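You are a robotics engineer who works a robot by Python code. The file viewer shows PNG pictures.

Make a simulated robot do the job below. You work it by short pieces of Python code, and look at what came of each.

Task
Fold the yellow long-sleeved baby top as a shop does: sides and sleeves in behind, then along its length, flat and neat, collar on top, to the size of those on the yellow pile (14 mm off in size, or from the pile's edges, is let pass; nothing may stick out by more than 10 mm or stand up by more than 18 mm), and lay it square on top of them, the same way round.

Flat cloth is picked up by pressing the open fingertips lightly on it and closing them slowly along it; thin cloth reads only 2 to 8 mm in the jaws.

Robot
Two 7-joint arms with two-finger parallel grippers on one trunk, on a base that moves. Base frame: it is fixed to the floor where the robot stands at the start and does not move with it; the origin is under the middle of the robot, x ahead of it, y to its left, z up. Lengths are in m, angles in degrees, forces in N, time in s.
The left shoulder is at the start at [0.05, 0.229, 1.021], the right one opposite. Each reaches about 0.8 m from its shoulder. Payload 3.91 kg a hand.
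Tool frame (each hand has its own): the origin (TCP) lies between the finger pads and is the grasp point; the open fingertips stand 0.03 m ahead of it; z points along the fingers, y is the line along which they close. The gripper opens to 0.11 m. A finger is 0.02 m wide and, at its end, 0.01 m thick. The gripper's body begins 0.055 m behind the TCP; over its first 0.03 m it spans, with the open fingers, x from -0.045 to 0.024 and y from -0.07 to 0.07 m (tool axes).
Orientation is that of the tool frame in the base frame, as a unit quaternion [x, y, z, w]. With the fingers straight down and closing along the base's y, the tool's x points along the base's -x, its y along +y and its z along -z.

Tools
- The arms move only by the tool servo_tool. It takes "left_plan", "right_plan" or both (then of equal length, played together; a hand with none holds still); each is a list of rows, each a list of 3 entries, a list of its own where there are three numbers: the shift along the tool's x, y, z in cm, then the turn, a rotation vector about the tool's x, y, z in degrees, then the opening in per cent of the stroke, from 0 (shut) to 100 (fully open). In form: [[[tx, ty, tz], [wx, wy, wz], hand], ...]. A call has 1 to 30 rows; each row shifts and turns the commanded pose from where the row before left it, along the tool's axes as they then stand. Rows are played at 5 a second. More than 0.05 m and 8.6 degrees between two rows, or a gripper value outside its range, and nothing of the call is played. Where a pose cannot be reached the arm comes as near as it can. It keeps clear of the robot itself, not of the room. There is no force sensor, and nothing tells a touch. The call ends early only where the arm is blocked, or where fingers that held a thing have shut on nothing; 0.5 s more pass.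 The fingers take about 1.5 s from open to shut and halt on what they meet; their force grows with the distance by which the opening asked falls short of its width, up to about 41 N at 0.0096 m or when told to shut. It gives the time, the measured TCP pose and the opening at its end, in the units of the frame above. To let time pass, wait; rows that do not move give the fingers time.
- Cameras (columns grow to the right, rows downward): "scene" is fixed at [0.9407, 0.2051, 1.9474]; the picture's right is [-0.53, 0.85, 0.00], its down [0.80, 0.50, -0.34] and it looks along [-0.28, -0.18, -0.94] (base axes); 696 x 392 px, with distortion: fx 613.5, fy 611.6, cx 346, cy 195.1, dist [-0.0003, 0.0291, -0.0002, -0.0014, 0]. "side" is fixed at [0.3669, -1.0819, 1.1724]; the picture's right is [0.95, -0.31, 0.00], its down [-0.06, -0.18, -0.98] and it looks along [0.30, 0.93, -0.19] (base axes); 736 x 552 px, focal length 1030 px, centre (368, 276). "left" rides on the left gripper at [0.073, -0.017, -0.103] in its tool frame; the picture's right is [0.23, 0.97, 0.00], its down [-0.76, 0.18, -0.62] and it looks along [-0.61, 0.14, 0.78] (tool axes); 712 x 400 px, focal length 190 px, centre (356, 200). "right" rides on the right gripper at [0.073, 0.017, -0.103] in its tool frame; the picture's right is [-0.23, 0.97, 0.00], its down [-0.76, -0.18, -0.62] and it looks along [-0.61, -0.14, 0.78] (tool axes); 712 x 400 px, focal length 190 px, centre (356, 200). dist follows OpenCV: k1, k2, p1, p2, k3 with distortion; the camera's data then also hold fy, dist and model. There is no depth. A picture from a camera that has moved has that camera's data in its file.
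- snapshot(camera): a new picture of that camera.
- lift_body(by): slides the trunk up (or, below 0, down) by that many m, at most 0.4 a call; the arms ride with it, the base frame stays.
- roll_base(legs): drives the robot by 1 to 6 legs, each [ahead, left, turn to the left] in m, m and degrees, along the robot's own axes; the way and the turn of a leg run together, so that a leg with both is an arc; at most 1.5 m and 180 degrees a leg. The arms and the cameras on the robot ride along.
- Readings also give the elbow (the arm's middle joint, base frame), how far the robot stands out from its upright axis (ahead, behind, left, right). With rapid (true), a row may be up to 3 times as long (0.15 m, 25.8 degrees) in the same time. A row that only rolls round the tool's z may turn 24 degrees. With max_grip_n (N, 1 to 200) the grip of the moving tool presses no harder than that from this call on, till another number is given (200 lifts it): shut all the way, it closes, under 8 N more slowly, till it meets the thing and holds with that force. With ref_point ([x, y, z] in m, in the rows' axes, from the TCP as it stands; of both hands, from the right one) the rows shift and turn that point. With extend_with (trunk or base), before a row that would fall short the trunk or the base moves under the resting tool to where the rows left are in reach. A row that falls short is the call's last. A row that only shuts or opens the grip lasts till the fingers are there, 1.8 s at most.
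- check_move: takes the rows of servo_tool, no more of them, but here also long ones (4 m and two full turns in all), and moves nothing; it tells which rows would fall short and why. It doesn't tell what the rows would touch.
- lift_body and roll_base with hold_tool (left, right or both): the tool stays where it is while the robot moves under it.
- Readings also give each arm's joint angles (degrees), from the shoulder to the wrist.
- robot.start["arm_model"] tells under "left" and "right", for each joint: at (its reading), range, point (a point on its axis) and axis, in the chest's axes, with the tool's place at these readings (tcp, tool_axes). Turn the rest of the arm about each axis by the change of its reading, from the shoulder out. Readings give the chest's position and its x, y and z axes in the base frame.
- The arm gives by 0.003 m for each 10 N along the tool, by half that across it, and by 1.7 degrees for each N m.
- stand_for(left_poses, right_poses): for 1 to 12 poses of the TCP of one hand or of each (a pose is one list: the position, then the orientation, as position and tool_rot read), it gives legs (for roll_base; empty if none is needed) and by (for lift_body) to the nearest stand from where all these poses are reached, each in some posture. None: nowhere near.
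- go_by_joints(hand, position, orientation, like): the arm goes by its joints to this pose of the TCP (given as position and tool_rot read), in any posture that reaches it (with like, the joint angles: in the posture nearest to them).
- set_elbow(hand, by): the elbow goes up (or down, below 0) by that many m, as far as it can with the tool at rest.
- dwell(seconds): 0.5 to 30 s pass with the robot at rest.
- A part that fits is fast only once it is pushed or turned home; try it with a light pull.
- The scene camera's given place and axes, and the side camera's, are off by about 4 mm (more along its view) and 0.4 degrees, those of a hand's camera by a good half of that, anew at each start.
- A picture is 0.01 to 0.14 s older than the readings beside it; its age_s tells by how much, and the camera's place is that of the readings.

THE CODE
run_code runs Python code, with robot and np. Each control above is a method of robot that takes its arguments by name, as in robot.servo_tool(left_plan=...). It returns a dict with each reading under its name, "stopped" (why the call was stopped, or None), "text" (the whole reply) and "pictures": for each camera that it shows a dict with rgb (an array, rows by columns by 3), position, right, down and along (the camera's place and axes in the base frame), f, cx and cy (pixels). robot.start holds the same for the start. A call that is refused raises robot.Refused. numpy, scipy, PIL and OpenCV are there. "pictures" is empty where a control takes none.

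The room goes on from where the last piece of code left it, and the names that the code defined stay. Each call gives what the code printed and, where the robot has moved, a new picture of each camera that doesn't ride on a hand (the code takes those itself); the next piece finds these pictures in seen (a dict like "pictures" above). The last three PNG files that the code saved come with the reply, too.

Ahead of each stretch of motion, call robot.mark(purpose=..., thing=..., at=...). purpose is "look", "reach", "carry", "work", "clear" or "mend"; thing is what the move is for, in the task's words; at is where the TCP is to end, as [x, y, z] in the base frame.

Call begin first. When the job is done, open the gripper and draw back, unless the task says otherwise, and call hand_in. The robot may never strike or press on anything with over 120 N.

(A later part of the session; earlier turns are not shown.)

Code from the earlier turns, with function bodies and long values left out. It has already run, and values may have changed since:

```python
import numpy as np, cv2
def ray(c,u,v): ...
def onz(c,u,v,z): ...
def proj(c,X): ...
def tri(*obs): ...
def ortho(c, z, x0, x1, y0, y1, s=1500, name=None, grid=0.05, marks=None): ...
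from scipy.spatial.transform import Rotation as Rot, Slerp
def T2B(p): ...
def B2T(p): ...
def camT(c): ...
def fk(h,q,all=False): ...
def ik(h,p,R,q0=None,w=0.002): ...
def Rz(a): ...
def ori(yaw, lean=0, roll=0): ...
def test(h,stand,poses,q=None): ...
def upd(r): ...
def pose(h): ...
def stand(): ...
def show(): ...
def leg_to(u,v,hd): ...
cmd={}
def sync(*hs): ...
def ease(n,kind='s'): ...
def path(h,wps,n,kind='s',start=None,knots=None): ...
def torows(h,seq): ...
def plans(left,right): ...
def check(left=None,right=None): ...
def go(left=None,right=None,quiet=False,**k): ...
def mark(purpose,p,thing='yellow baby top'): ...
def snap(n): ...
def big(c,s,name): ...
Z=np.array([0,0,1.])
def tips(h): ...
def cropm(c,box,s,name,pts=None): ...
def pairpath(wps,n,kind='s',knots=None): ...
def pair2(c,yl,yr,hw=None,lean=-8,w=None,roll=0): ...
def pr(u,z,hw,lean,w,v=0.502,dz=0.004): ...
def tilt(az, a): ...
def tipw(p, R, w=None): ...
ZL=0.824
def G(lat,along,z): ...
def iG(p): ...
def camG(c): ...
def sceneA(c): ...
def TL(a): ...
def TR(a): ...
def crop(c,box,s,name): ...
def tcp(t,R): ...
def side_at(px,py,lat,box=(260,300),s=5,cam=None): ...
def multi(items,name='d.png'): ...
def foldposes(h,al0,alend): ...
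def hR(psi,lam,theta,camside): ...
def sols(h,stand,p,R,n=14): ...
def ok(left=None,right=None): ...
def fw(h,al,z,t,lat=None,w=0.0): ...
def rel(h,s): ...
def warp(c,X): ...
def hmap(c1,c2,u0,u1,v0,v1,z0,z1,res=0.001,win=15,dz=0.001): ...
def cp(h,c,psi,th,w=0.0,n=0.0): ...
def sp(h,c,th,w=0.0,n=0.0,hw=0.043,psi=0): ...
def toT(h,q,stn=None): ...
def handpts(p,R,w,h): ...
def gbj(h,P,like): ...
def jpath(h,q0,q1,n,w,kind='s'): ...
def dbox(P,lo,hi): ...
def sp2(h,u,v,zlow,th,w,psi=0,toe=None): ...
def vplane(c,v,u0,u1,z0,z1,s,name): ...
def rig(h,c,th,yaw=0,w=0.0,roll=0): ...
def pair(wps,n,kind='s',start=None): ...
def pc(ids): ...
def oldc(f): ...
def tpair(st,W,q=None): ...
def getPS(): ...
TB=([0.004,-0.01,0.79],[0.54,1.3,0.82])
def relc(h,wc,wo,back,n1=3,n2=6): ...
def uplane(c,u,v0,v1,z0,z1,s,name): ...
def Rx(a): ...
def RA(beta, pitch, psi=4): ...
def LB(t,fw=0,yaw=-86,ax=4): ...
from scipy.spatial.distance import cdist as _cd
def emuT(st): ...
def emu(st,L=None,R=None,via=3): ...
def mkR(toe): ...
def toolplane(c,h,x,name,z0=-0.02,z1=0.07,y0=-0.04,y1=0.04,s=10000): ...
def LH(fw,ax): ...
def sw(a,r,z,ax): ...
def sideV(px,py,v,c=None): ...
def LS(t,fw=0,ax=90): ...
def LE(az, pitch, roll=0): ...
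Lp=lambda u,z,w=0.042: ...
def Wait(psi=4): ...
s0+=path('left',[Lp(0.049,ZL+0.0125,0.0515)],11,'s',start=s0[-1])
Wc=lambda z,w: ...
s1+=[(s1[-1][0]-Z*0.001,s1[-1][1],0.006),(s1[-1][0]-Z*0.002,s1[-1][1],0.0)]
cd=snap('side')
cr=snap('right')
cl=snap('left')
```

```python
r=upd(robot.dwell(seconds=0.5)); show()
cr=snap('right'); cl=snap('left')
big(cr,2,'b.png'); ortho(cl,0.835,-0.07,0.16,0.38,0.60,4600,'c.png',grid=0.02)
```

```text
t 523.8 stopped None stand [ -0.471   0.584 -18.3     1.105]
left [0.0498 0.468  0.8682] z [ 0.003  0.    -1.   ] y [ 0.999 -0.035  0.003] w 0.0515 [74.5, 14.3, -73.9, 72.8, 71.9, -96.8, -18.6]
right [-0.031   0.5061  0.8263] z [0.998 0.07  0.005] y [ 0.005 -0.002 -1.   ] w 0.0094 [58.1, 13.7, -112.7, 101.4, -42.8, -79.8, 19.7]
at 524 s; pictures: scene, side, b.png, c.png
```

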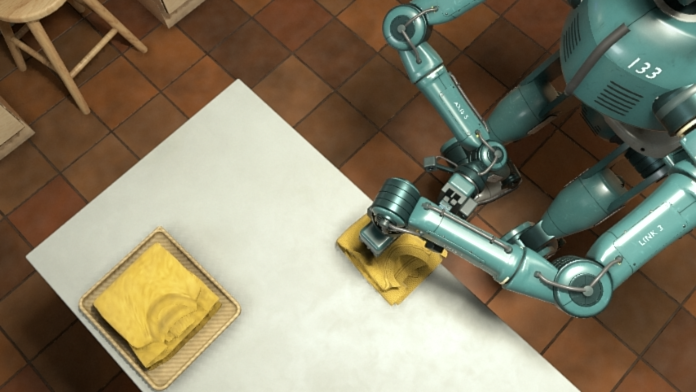

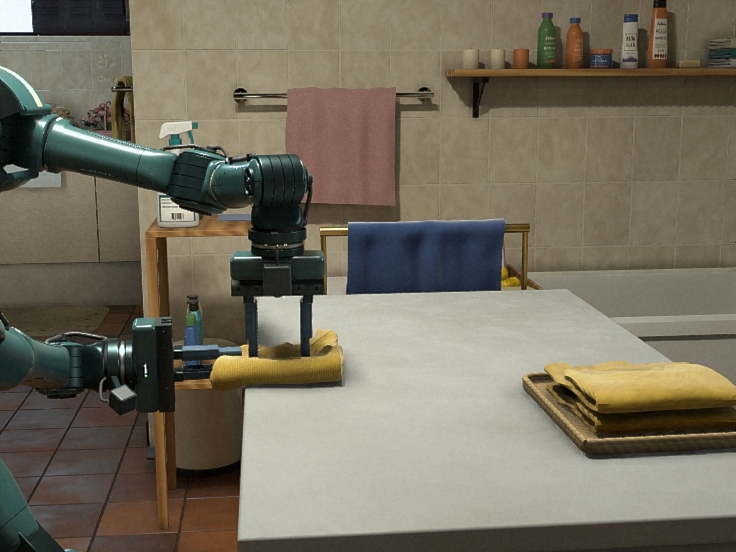

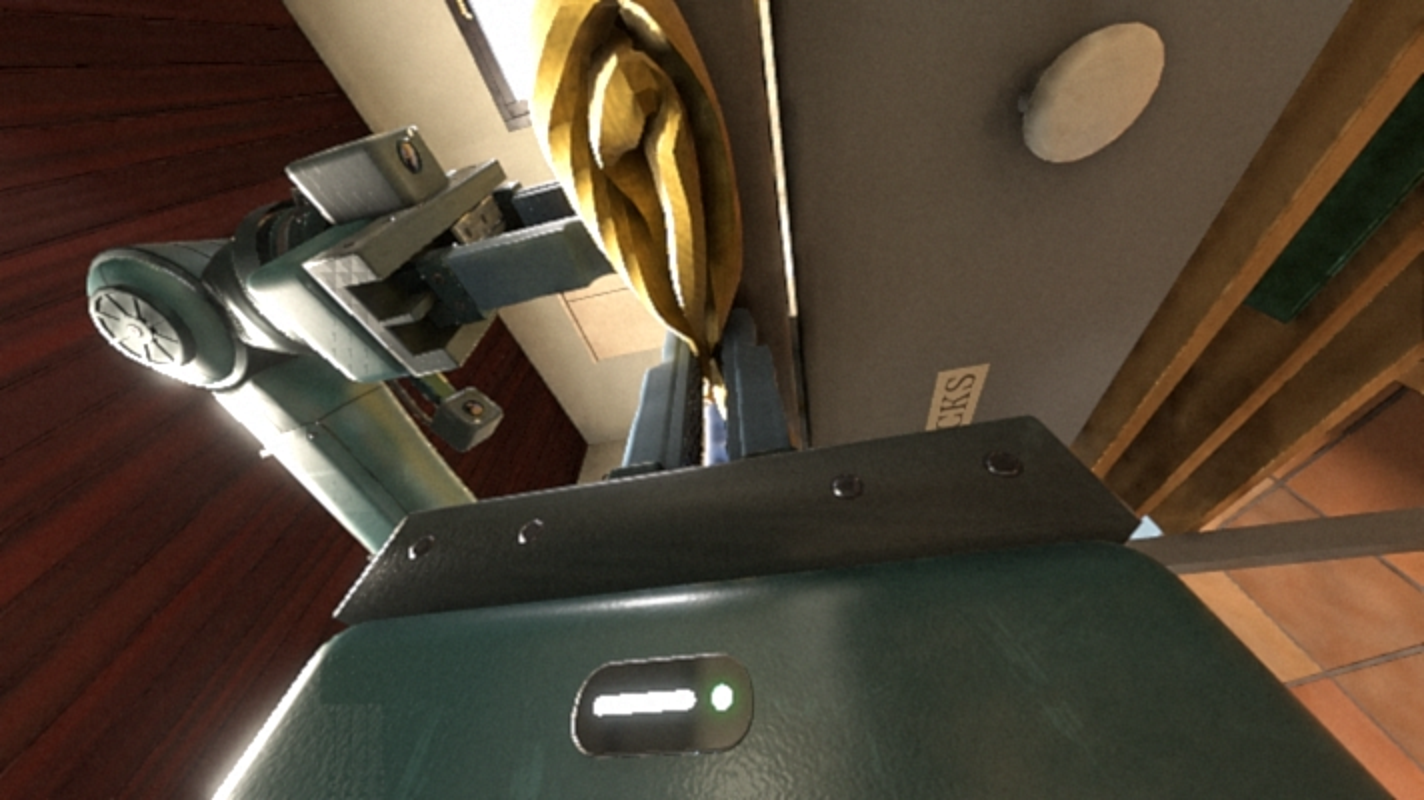

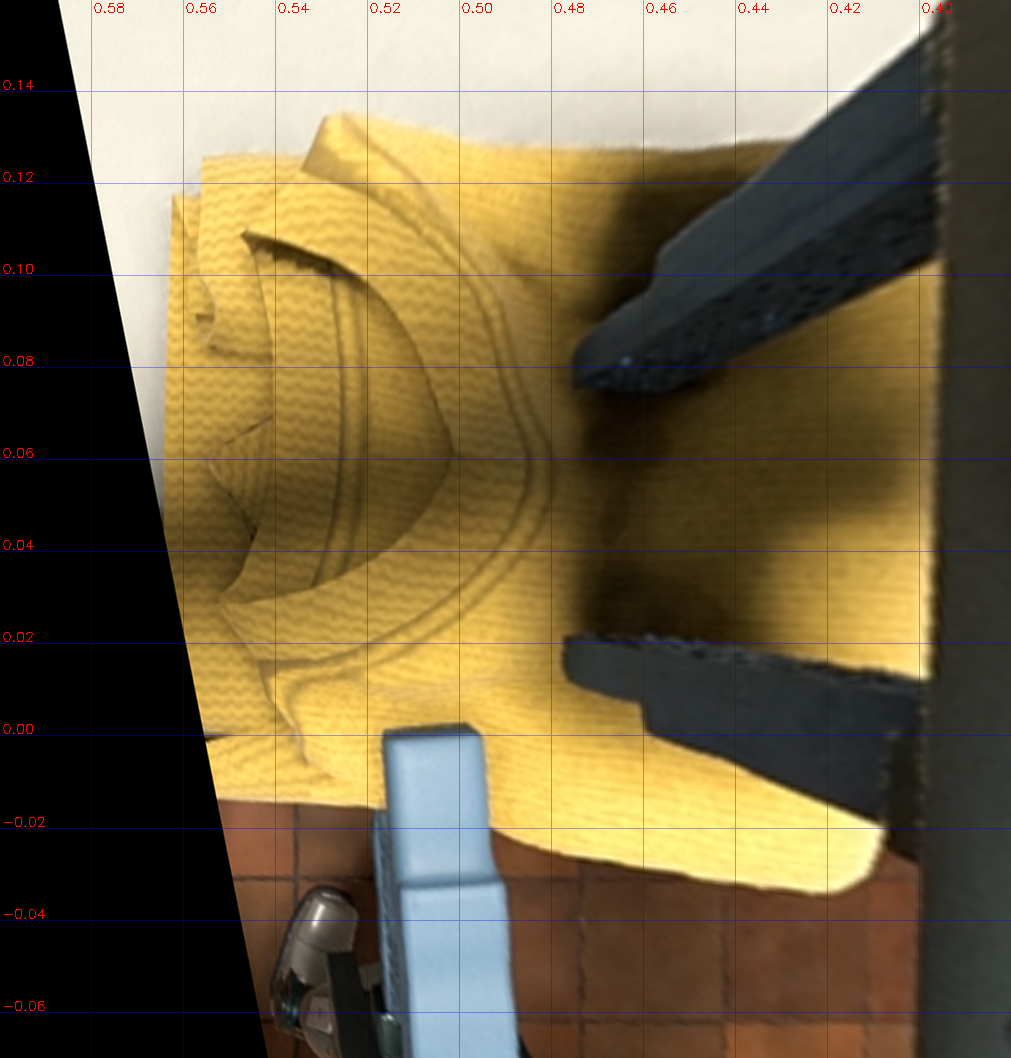

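```python
def LEl(u,v,zlow,w,az=-75,pitch=10):
    """left clamp from the open end, by the lowest edge of the lower fingertip"""
    R=LE(az,pitch); dn=R[:,1]*(1 if R[2,1]<0 else -1)
    return (np.array([u,v,zlow])-dn*(w/2+0.01)-0.03*R[:,2],R,w)
pre=LEl(0.046,0.592,ZL+0.007,0.11)
Ra=cmd['left'][1]; sl=Slerp([0,1],Rot.from_matrix([Ra,pre[1]])); print(np.degrees((Rot.from_matrix(Ra).inv()*Rot.from_matrix(pre[1])).magnitude()))
Rm=lambda t: sl(t).as_matrix()
s0=path('left',[tipw((0.050,0.469,ZL+0.045),Ra,0.0515)],3,'l')
s0+=path('left',[tipw((0.062,0.495,ZL+0.105),Rm(0.16),0.065),tipw((0.062,0.565,ZL+0.125),Rm(0.5),0.09),tipw((0.050,0.600,ZL+0.100),Rm(0.85),0.11),pre],27,'s',knots=[0.18,0.5,0.83,1],start=s0[-1])
R1=tipw((0.018,0.506,0.880),RA(16,10,4),0.0)
s1=[cmd['right']]*12+path('right',[tipw((0.002,0.508,0.848),RA(4,5,4),0.0),R1],14,'s'); s1+=[s1[-1]]*4
check(s0,s1)
for a,b in list(zip(s0,s1))[::2]+[(s0[-1],s1[-1])]:
    PL=handpts(*a,'left');PR=handpts(b[0],b[1],0.01,'right')
    print(np.round(a[0]+0.03*a[1][:,2],3),'w %.3f'%a[2],'tb %.3f %.3f'%(PL[:,2].min()-ZL,dbox(PR,*TB)),'hh %.3f'%_cd(PL,PR).min(),'pkg %.3f'%dbox(PL,(-0.03,0.40,0.82),(0.13,0.565,0.875)))
```

```text
125.78509545281668
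left_plan 30 max step cm 1.4 deg 6.5
right_plan 30 max step cm 0.6 deg 1.8
every row is in reach
[0.049 0.468 0.847] w 0.051 tb 0.023 0.004 hh 0.021 pkg 0.000
[0.05  0.469 0.869] w 0.051 tb 0.045 0.004 hh 0.032 pkg 0.000
[0.054 0.474 0.887] w 0.055 tb 0.061 0.004 hh 0.047 pkg 0.010
[0.059 0.482 0.909] w 0.059 tb 0.080 0.004 hh 0.070 pkg 0.029
[0.062 0.492 0.927] w 0.064 tb 0.094 0.004 hh 0.090 pkg 0.043
[0.062 0.508 0.934] w 0.070 tb 0.095 0.004 hh 0.100 pkg 0.044
[0.061 0.529 0.941] w 0.077 tb 0.094 0.004 hh 0.108 pkg 0.043
[0.061 0.552 0.946] w 0.084 tb 0.090 0.004 hh 0.113 pkg 0.043
[0.062 0.568 0.949] w 0.091 tb 0.084 0.008 hh 0.112 pkg 0.048
[0.059 0.583 0.946] w 0.097 tb 0.072 0.018 hh 0.107 pkg 0.051
[0.054 0.594 0.938] w 0.103 tb 0.056 0.027 hh 0.102 pkg 0.054
[0.051 0.6   0.928] w 0.108 tb 0.040 0.034 hh 0.101 pkg 0.054
[0.049 0.598 0.918] w 0.110 tb 0.028 0.038 hh 0.099 pkg 0.049
[0.049 0.592 0.908] w 0.110 tb 0.016 0.039 hh 0.088 pkg 0.038
[0.049 0.584 0.899] w 0.110 tb 0.007 0.039 hh 0.078 pkg 0.027
[0.049 0.581 0.895] w 0.110 tb 0.003 0.039 hh 0.075 pkg 0.023
at 524 s; pictures: scene, side
```

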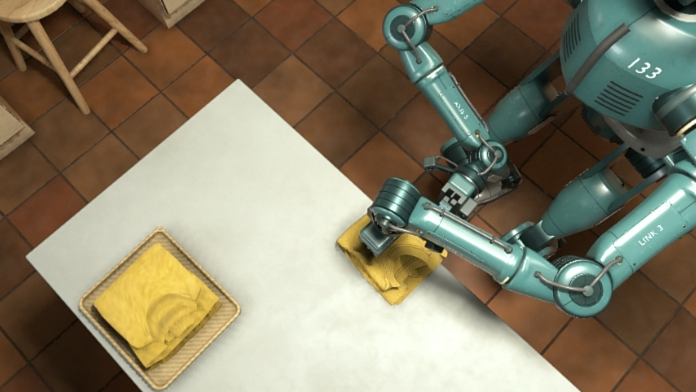

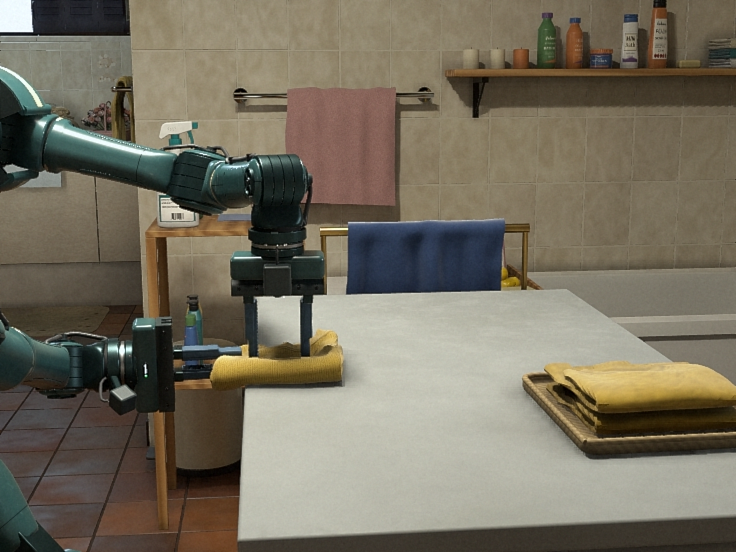

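```python
mark('reach',s0[-1][0],'folded yellow baby top'); go(s0,s1); show()
cs=snap('scene'); cd=snap('side'); cr=snap('right'); cl=snap('left')
big(cl,2,'a.png'); ortho(sceneA(cs),0.835,-0.08,0.24,0.30,0.70,3200,'b.png'); crop(cd,(150,240,400,420),6,'c.png')
```

```text
left off mm [-0.1  0.  -0.4] deg 0.4 w 0.1099
right off mm [ 0.1 -0.1 -0.4] deg 0.2 w 0.0094
t 530.3 stopped None stand [ -0.471   0.584 -18.3     1.106]
left [0.0412 0.6097 0.8998] z [ 0.257 -0.952 -0.168] y [-0.046  0.161 -0.986] w 0.1099 [12.3, 54.2, -24.5, 109.1, 118.1, -30.0, 24.7]
right [-0.0114  0.5038  0.8848] z [ 0.982  0.069 -0.176] y [-0.188  0.261 -0.947] w 0.0094 [62.3, 16.7, -100.4, 111.0, -22.8, -75.7, 19.9]
at 530 s; pictures: scene, side, a.png, b.png, c.png
```

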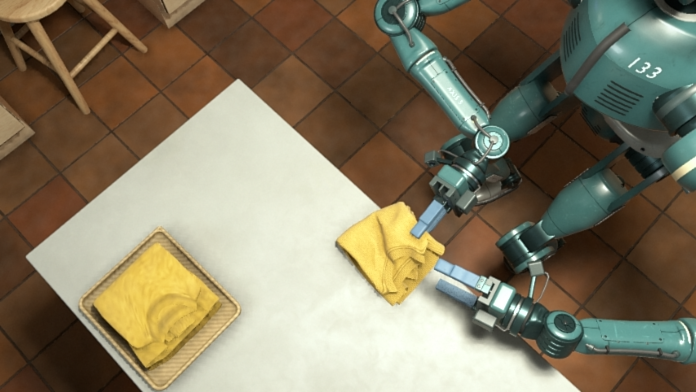

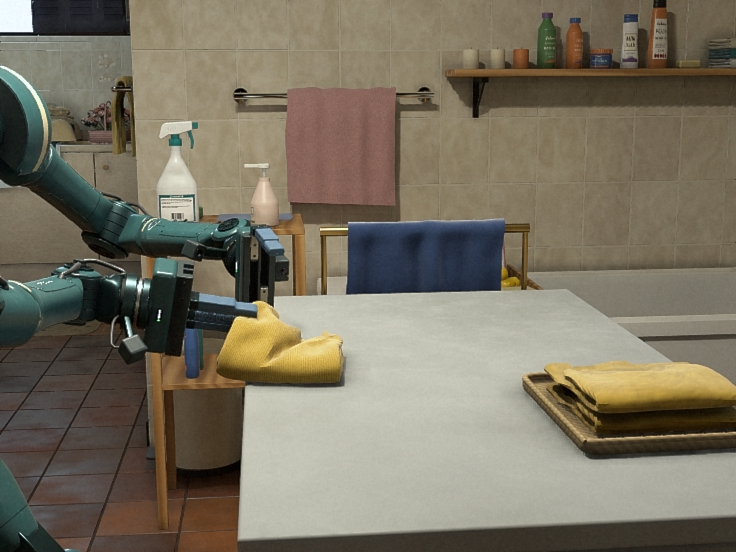

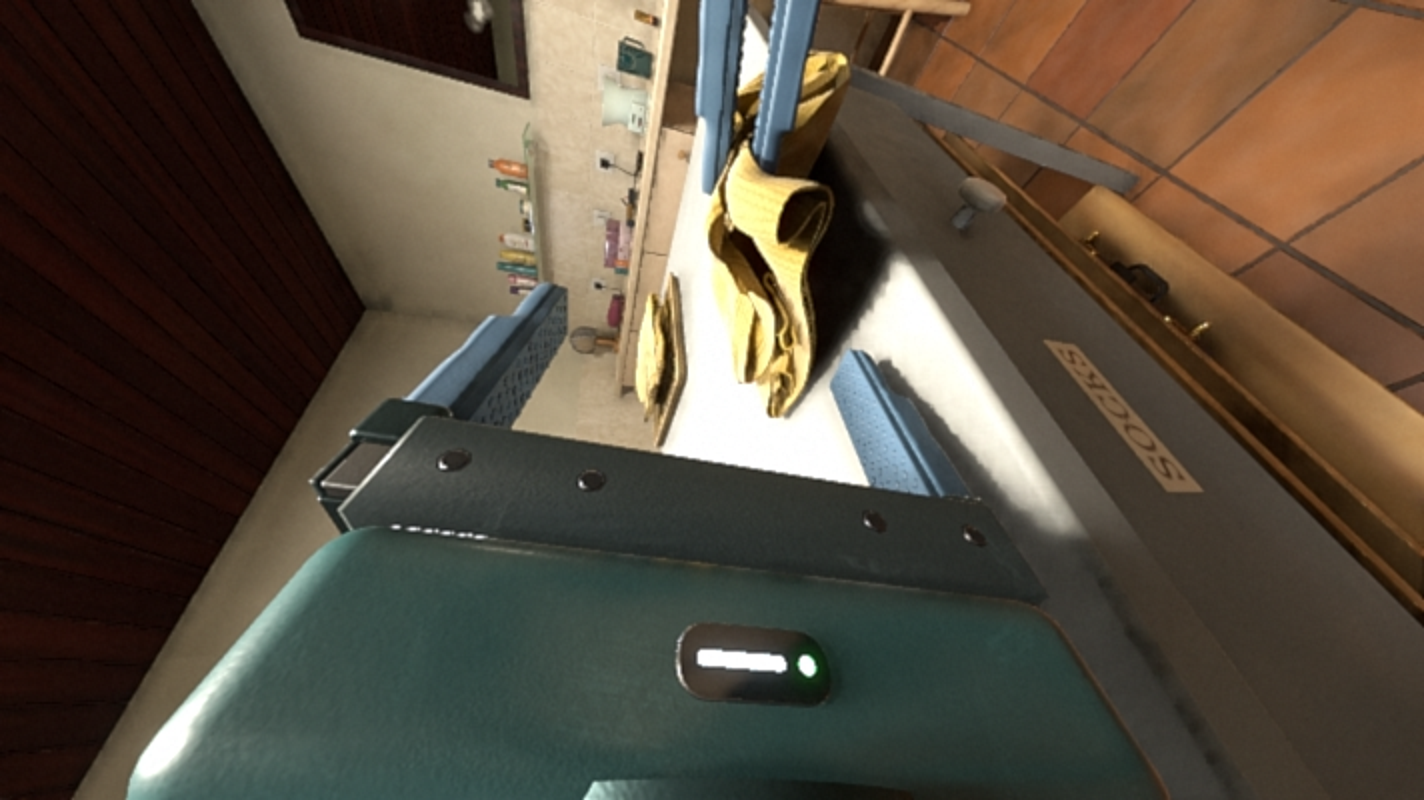

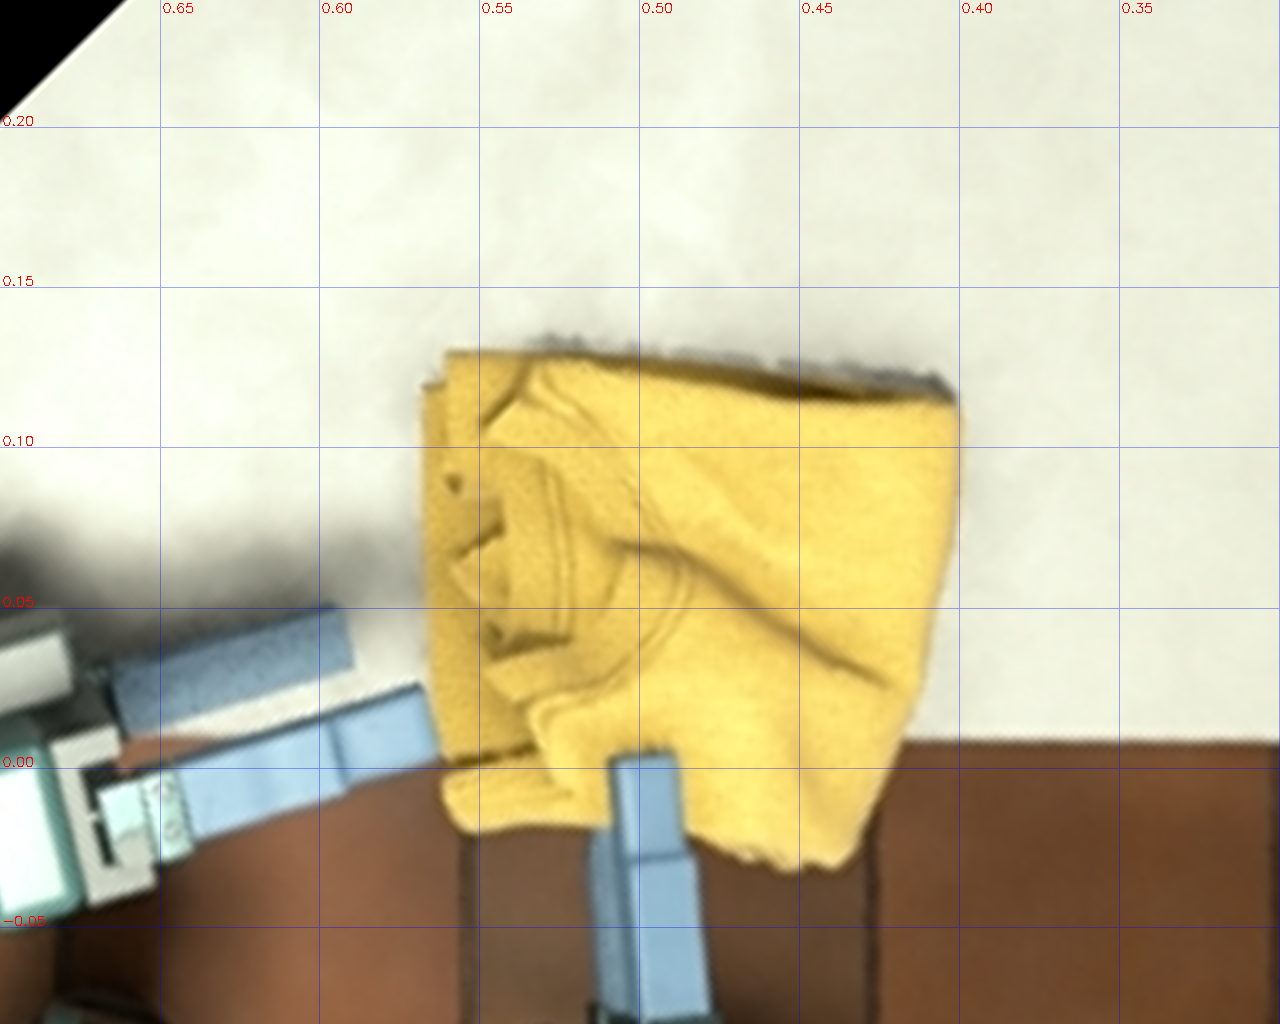

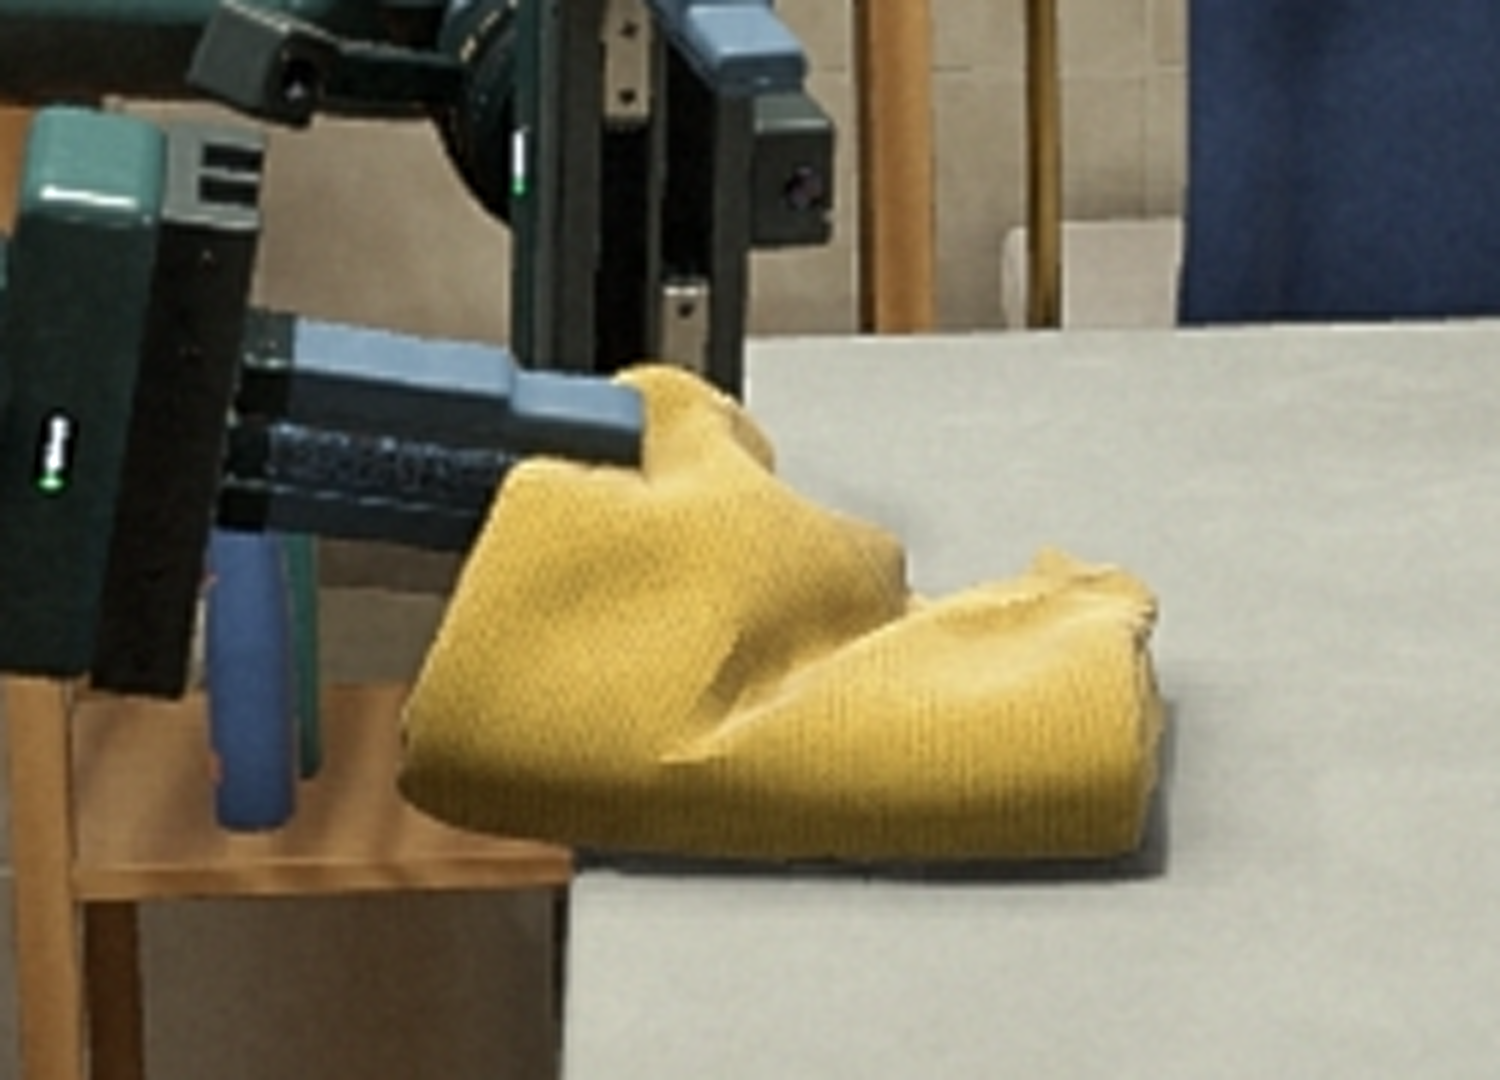

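```python
vplane(cl,0.562,-0.03,0.16,0.80,0.92,6500,'a.png')
crop(cl,(330,50,490,260),6,'b.png')
print(cl['position'], np.round(tips('left'),4))
```

```text
[-0.05613284  0.68689408  0.9341    ] [[0.0611 0.5749 0.9489]
 [0.0418 0.5697 0.949 ]
 [0.0616 0.5733 0.9588]
 [0.0423 0.568  0.9588]
 [0.056  0.5926 0.8406]
 [0.0367 0.5874 0.8406]
 [0.0556 0.5942 0.8307]
 [0.0363 0.589  0.8308]]
at 530 s; pictures: a.png, b.png
```

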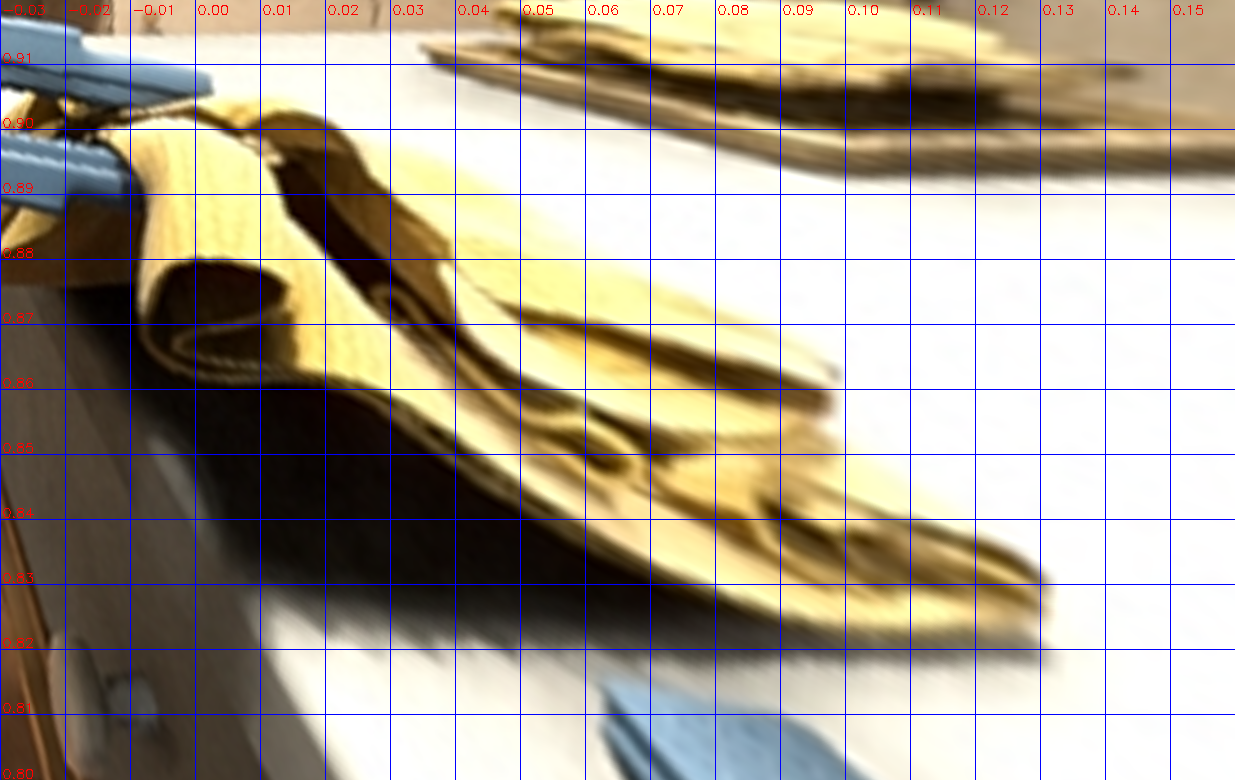

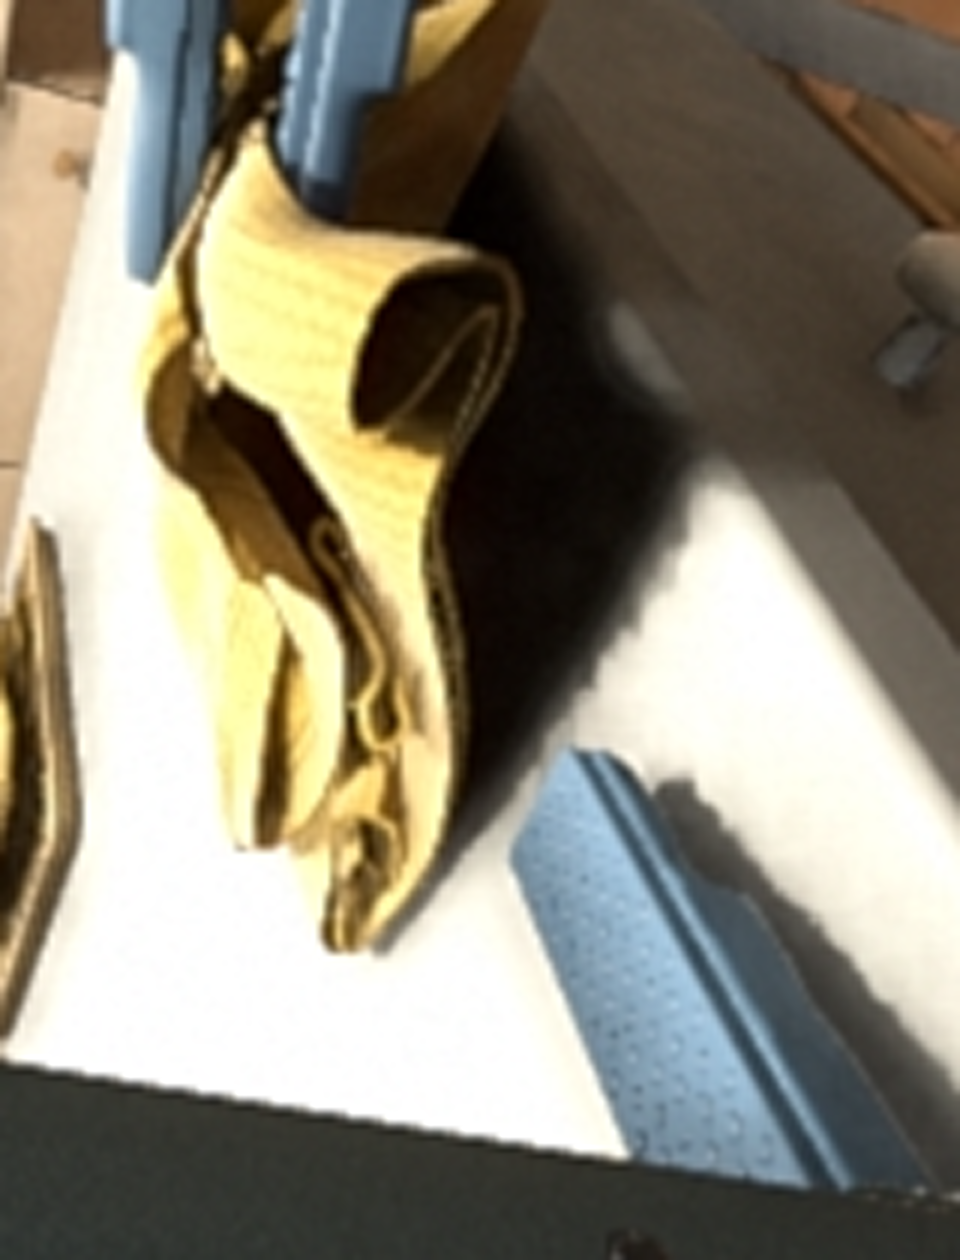

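```python
zl=0.8275
s0=path('left',[LEl(0.038,0.568,zl+0.001,0.11),LEl(0.038,0.528,zl,0.11),LEl(0.050,0.511,zl,0.11),LEl(0.075,0.509,zl,0.11),LEl(0.106,0.509,zl,0.11)],24,'s')
s1=[cmd['right']]*12+path('right',[tipw((0.006,0.507,0.856),RA(10,4,4),0.0)],12,'s')
check(s0,s1)
for a,b in list(zip(s0,s1))[::2]+[(s0[-1],s1[-1])]:
    PL=handpts(*a,'left');PR=handpts(b[0],b[1],0.01,'right')
    print(np.round(a[0]+0.03*a[1][:,2],3),'tb %.3f %.3f'%(PL[:,2].min()-ZL,dbox(PR,*TB)),'hh %.3f'%_cd(PL,PR).min())
```

```text
left_plan 24 max step cm 0.9 deg 0.0
right_plan 24 max step cm 0.3 deg 0.9
every row is in reach
[0.048 0.578 0.895] tb 0.003 0.039 hh 0.072
[0.044 0.571 0.894] tb 0.002 0.039 hh 0.065
[0.041 0.561 0.893] tb 0.001 0.039 hh 0.056
[0.041 0.549 0.892] tb 0.000 0.039 hh 0.046
[0.041 0.534 0.892] tb -0.000 0.039 hh 0.037
[0.041 0.519 0.892] tb -0.000 0.039 hh 0.031
[0.047 0.504 0.892] tb -0.000 0.038 hh 0.029
[0.06  0.499 0.892] tb -0.000 0.035 hh 0.035
[0.075 0.498 0.892] tb -0.000 0.030 hh 0.046
[0.087 0.498 0.892] tb -0.000 0.025 hh 0.059
[0.098 0.498 0.892] tb -0.000 0.020 hh 0.067
[0.106 0.498 0.892] tb -0.000 0.017 hh 0.075
[0.109 0.498 0.892] tb -0.000 0.016 hh 0.078
at 530 s; pictures: scene, side
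```

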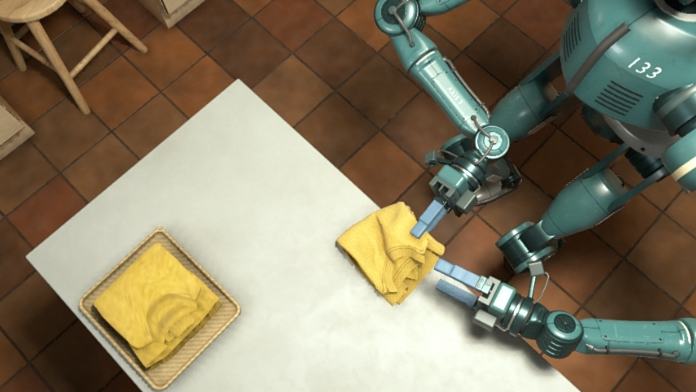

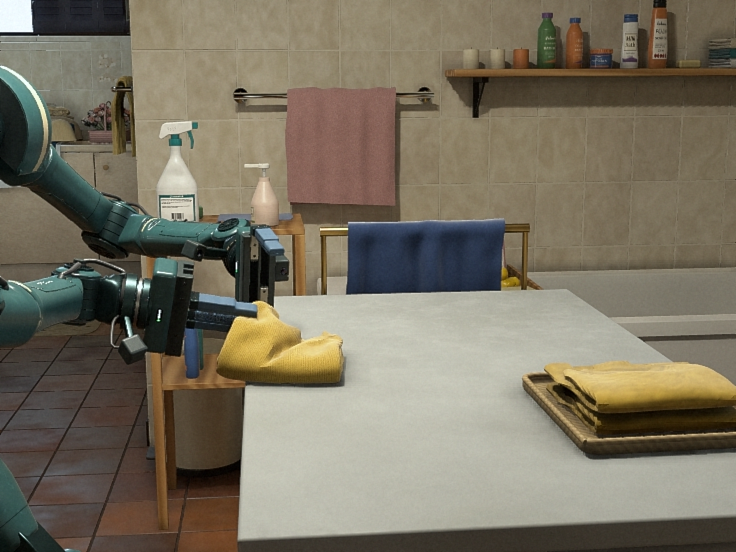

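```python
mark('reach',s0[-1][0],'folded yellow baby top'); go(s0[:17],s1[:17])
cs=snap('scene'); cd=snap('side'); cl=snap('left')
crop(cl,(300,40,500,260),5,'a.png'); ortho(sceneA(cs),0.835,-0.08,0.24,0.30,0.70,3200,'b.png'); crop(cd,(150,240,400,420),6,'c.png')
```

```text
left off mm [-0.7 -0.1 -0.5] deg 0.4 w 0.1099
right off mm [0.4 0.7 0.1] deg 0.4 w 0.0094
at 534 s; pictures: scene, side, a.png, b.png, c.png
```

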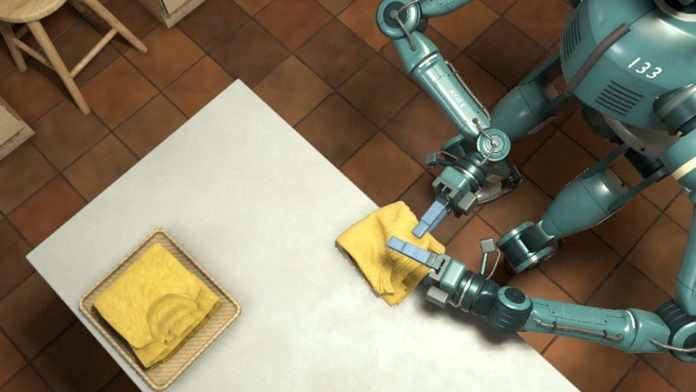

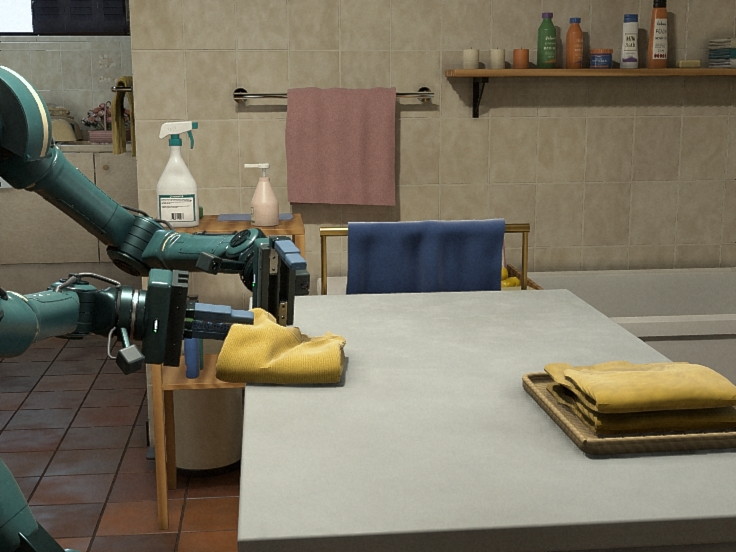

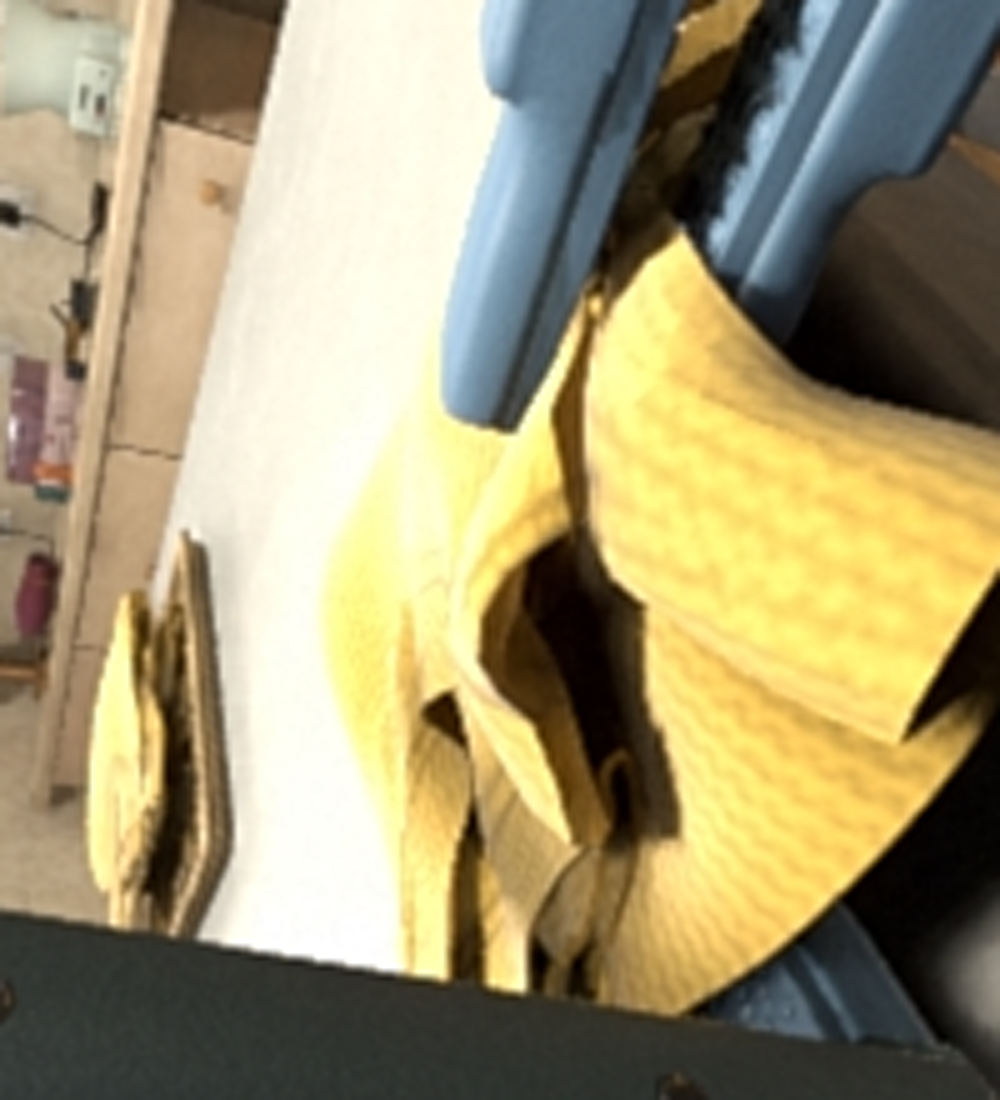

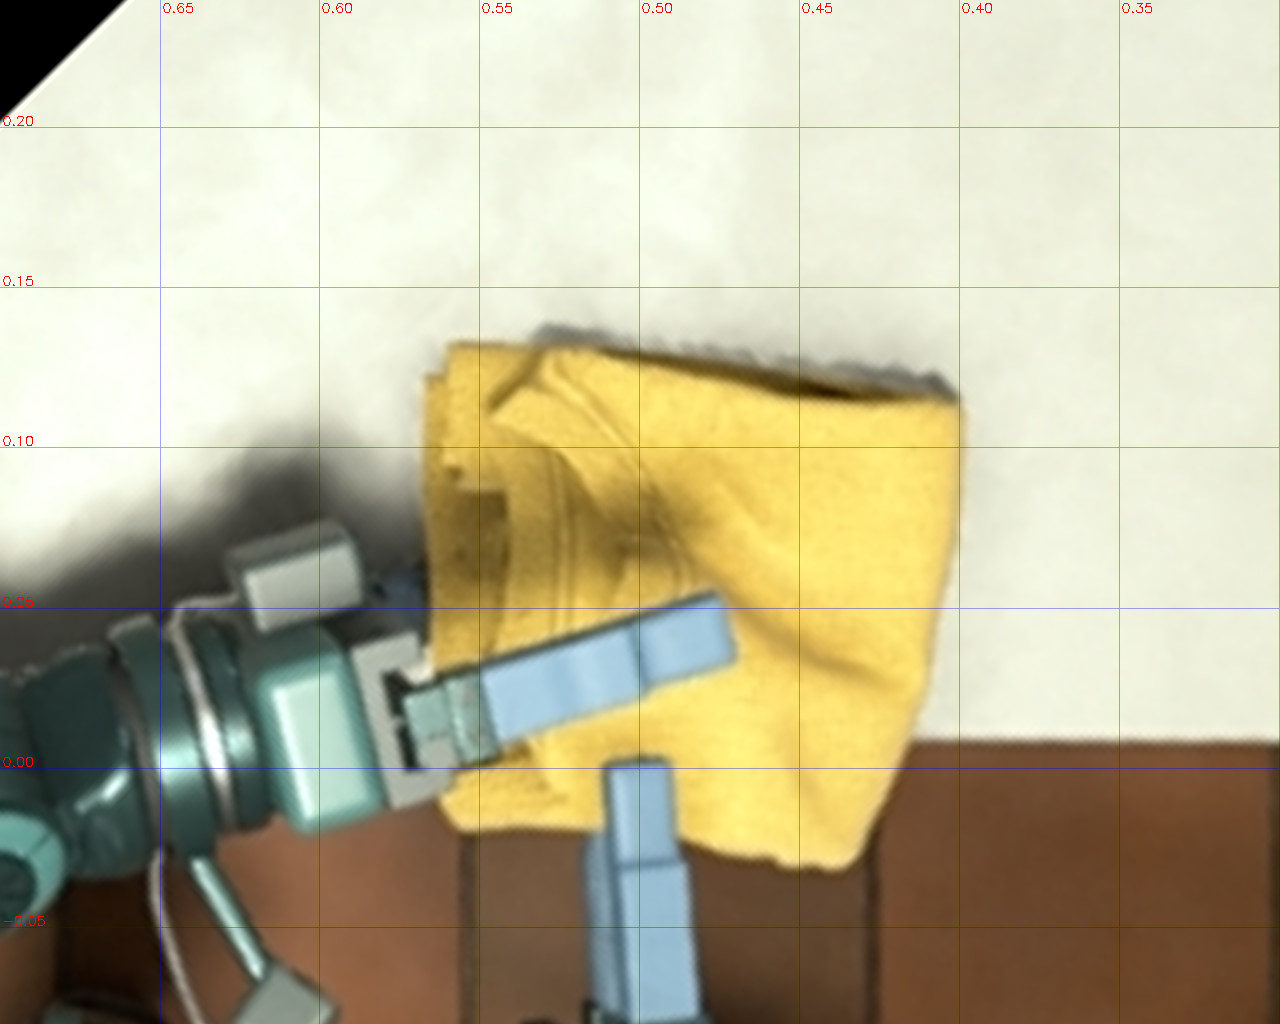

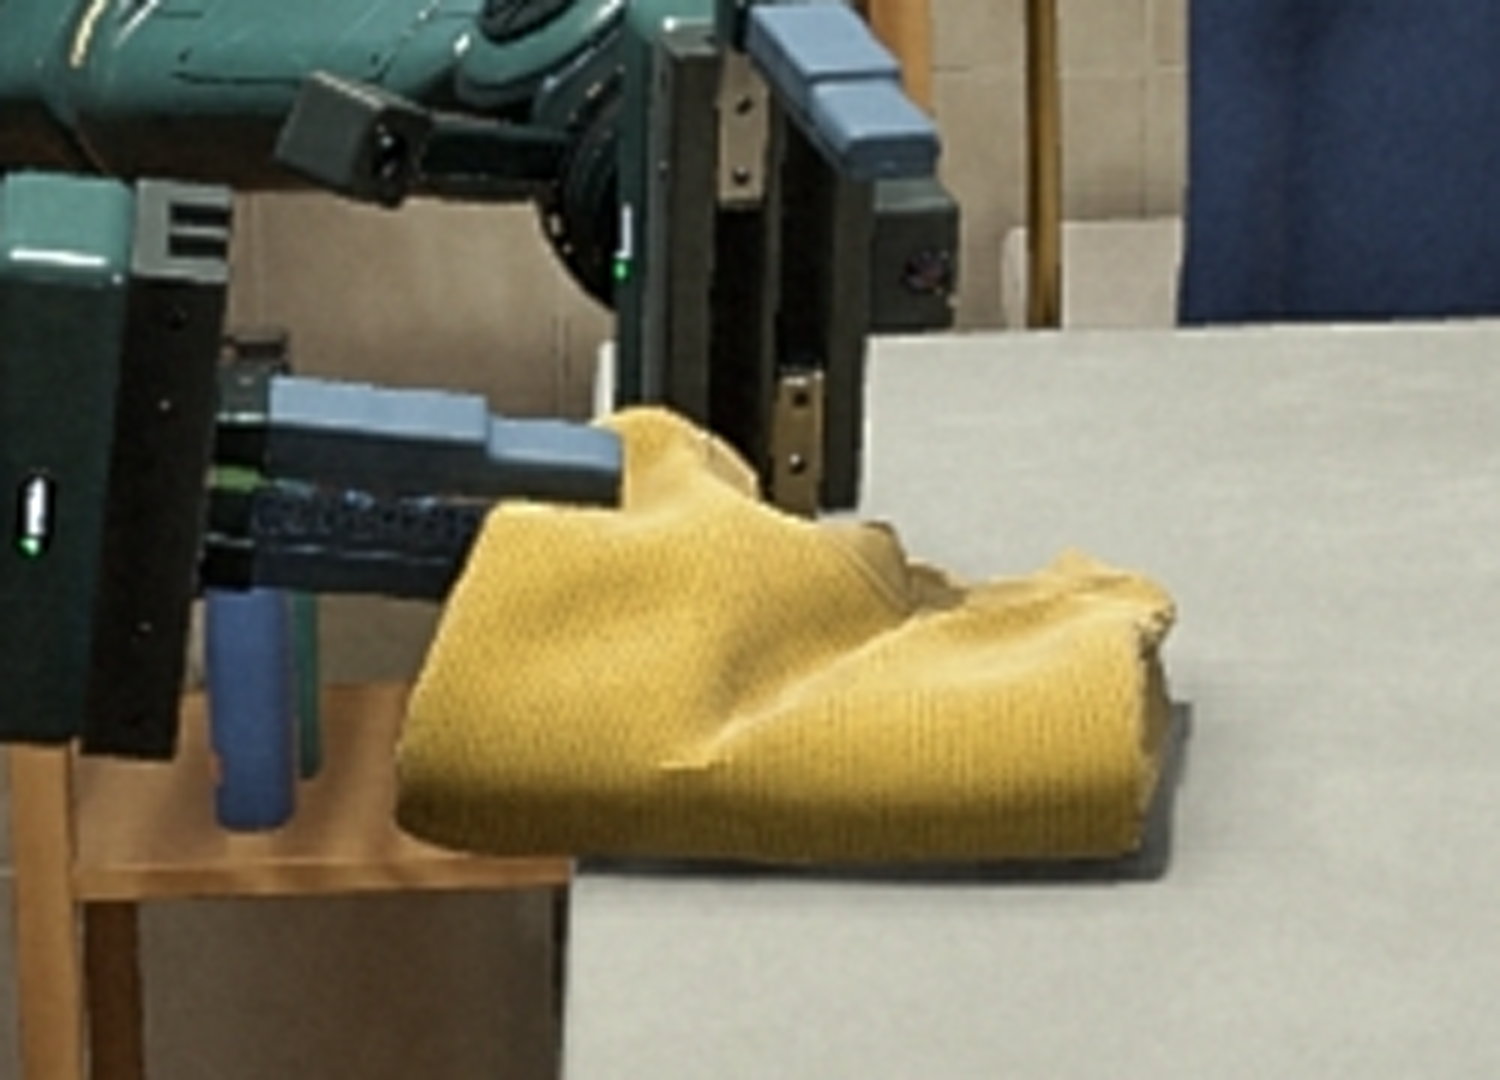

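```python
s0=path('left',[LEl(0.109,0.508,zl,0.11)],7,'s'); s1=path('right',[tipw((0.006,0.507,0.858),RA(10,4,4),0.0)],7,'s')
ok(s0,s1); mark('reach',s0[-1][0],'folded yellow baby top'); go(s0,s1)
cs=snap('scene'); cd=snap('side'); cl=snap('left')
big(cl,2,'a.png'); ortho(sceneA(cs),0.845,-0.08,0.24,0.30,0.70,3200,'b.png'); crop(cd,(150,240,400,420),6,'c.png')
```

```text
left off mm [-0.7 -0.2 -0.3] deg 0.4 w 0.1099
right off mm [0.5 0.3 0. ] deg 0.2 w 0.0094
at 536 s; pictures: scene, side, a.png, b.png, c.png
```

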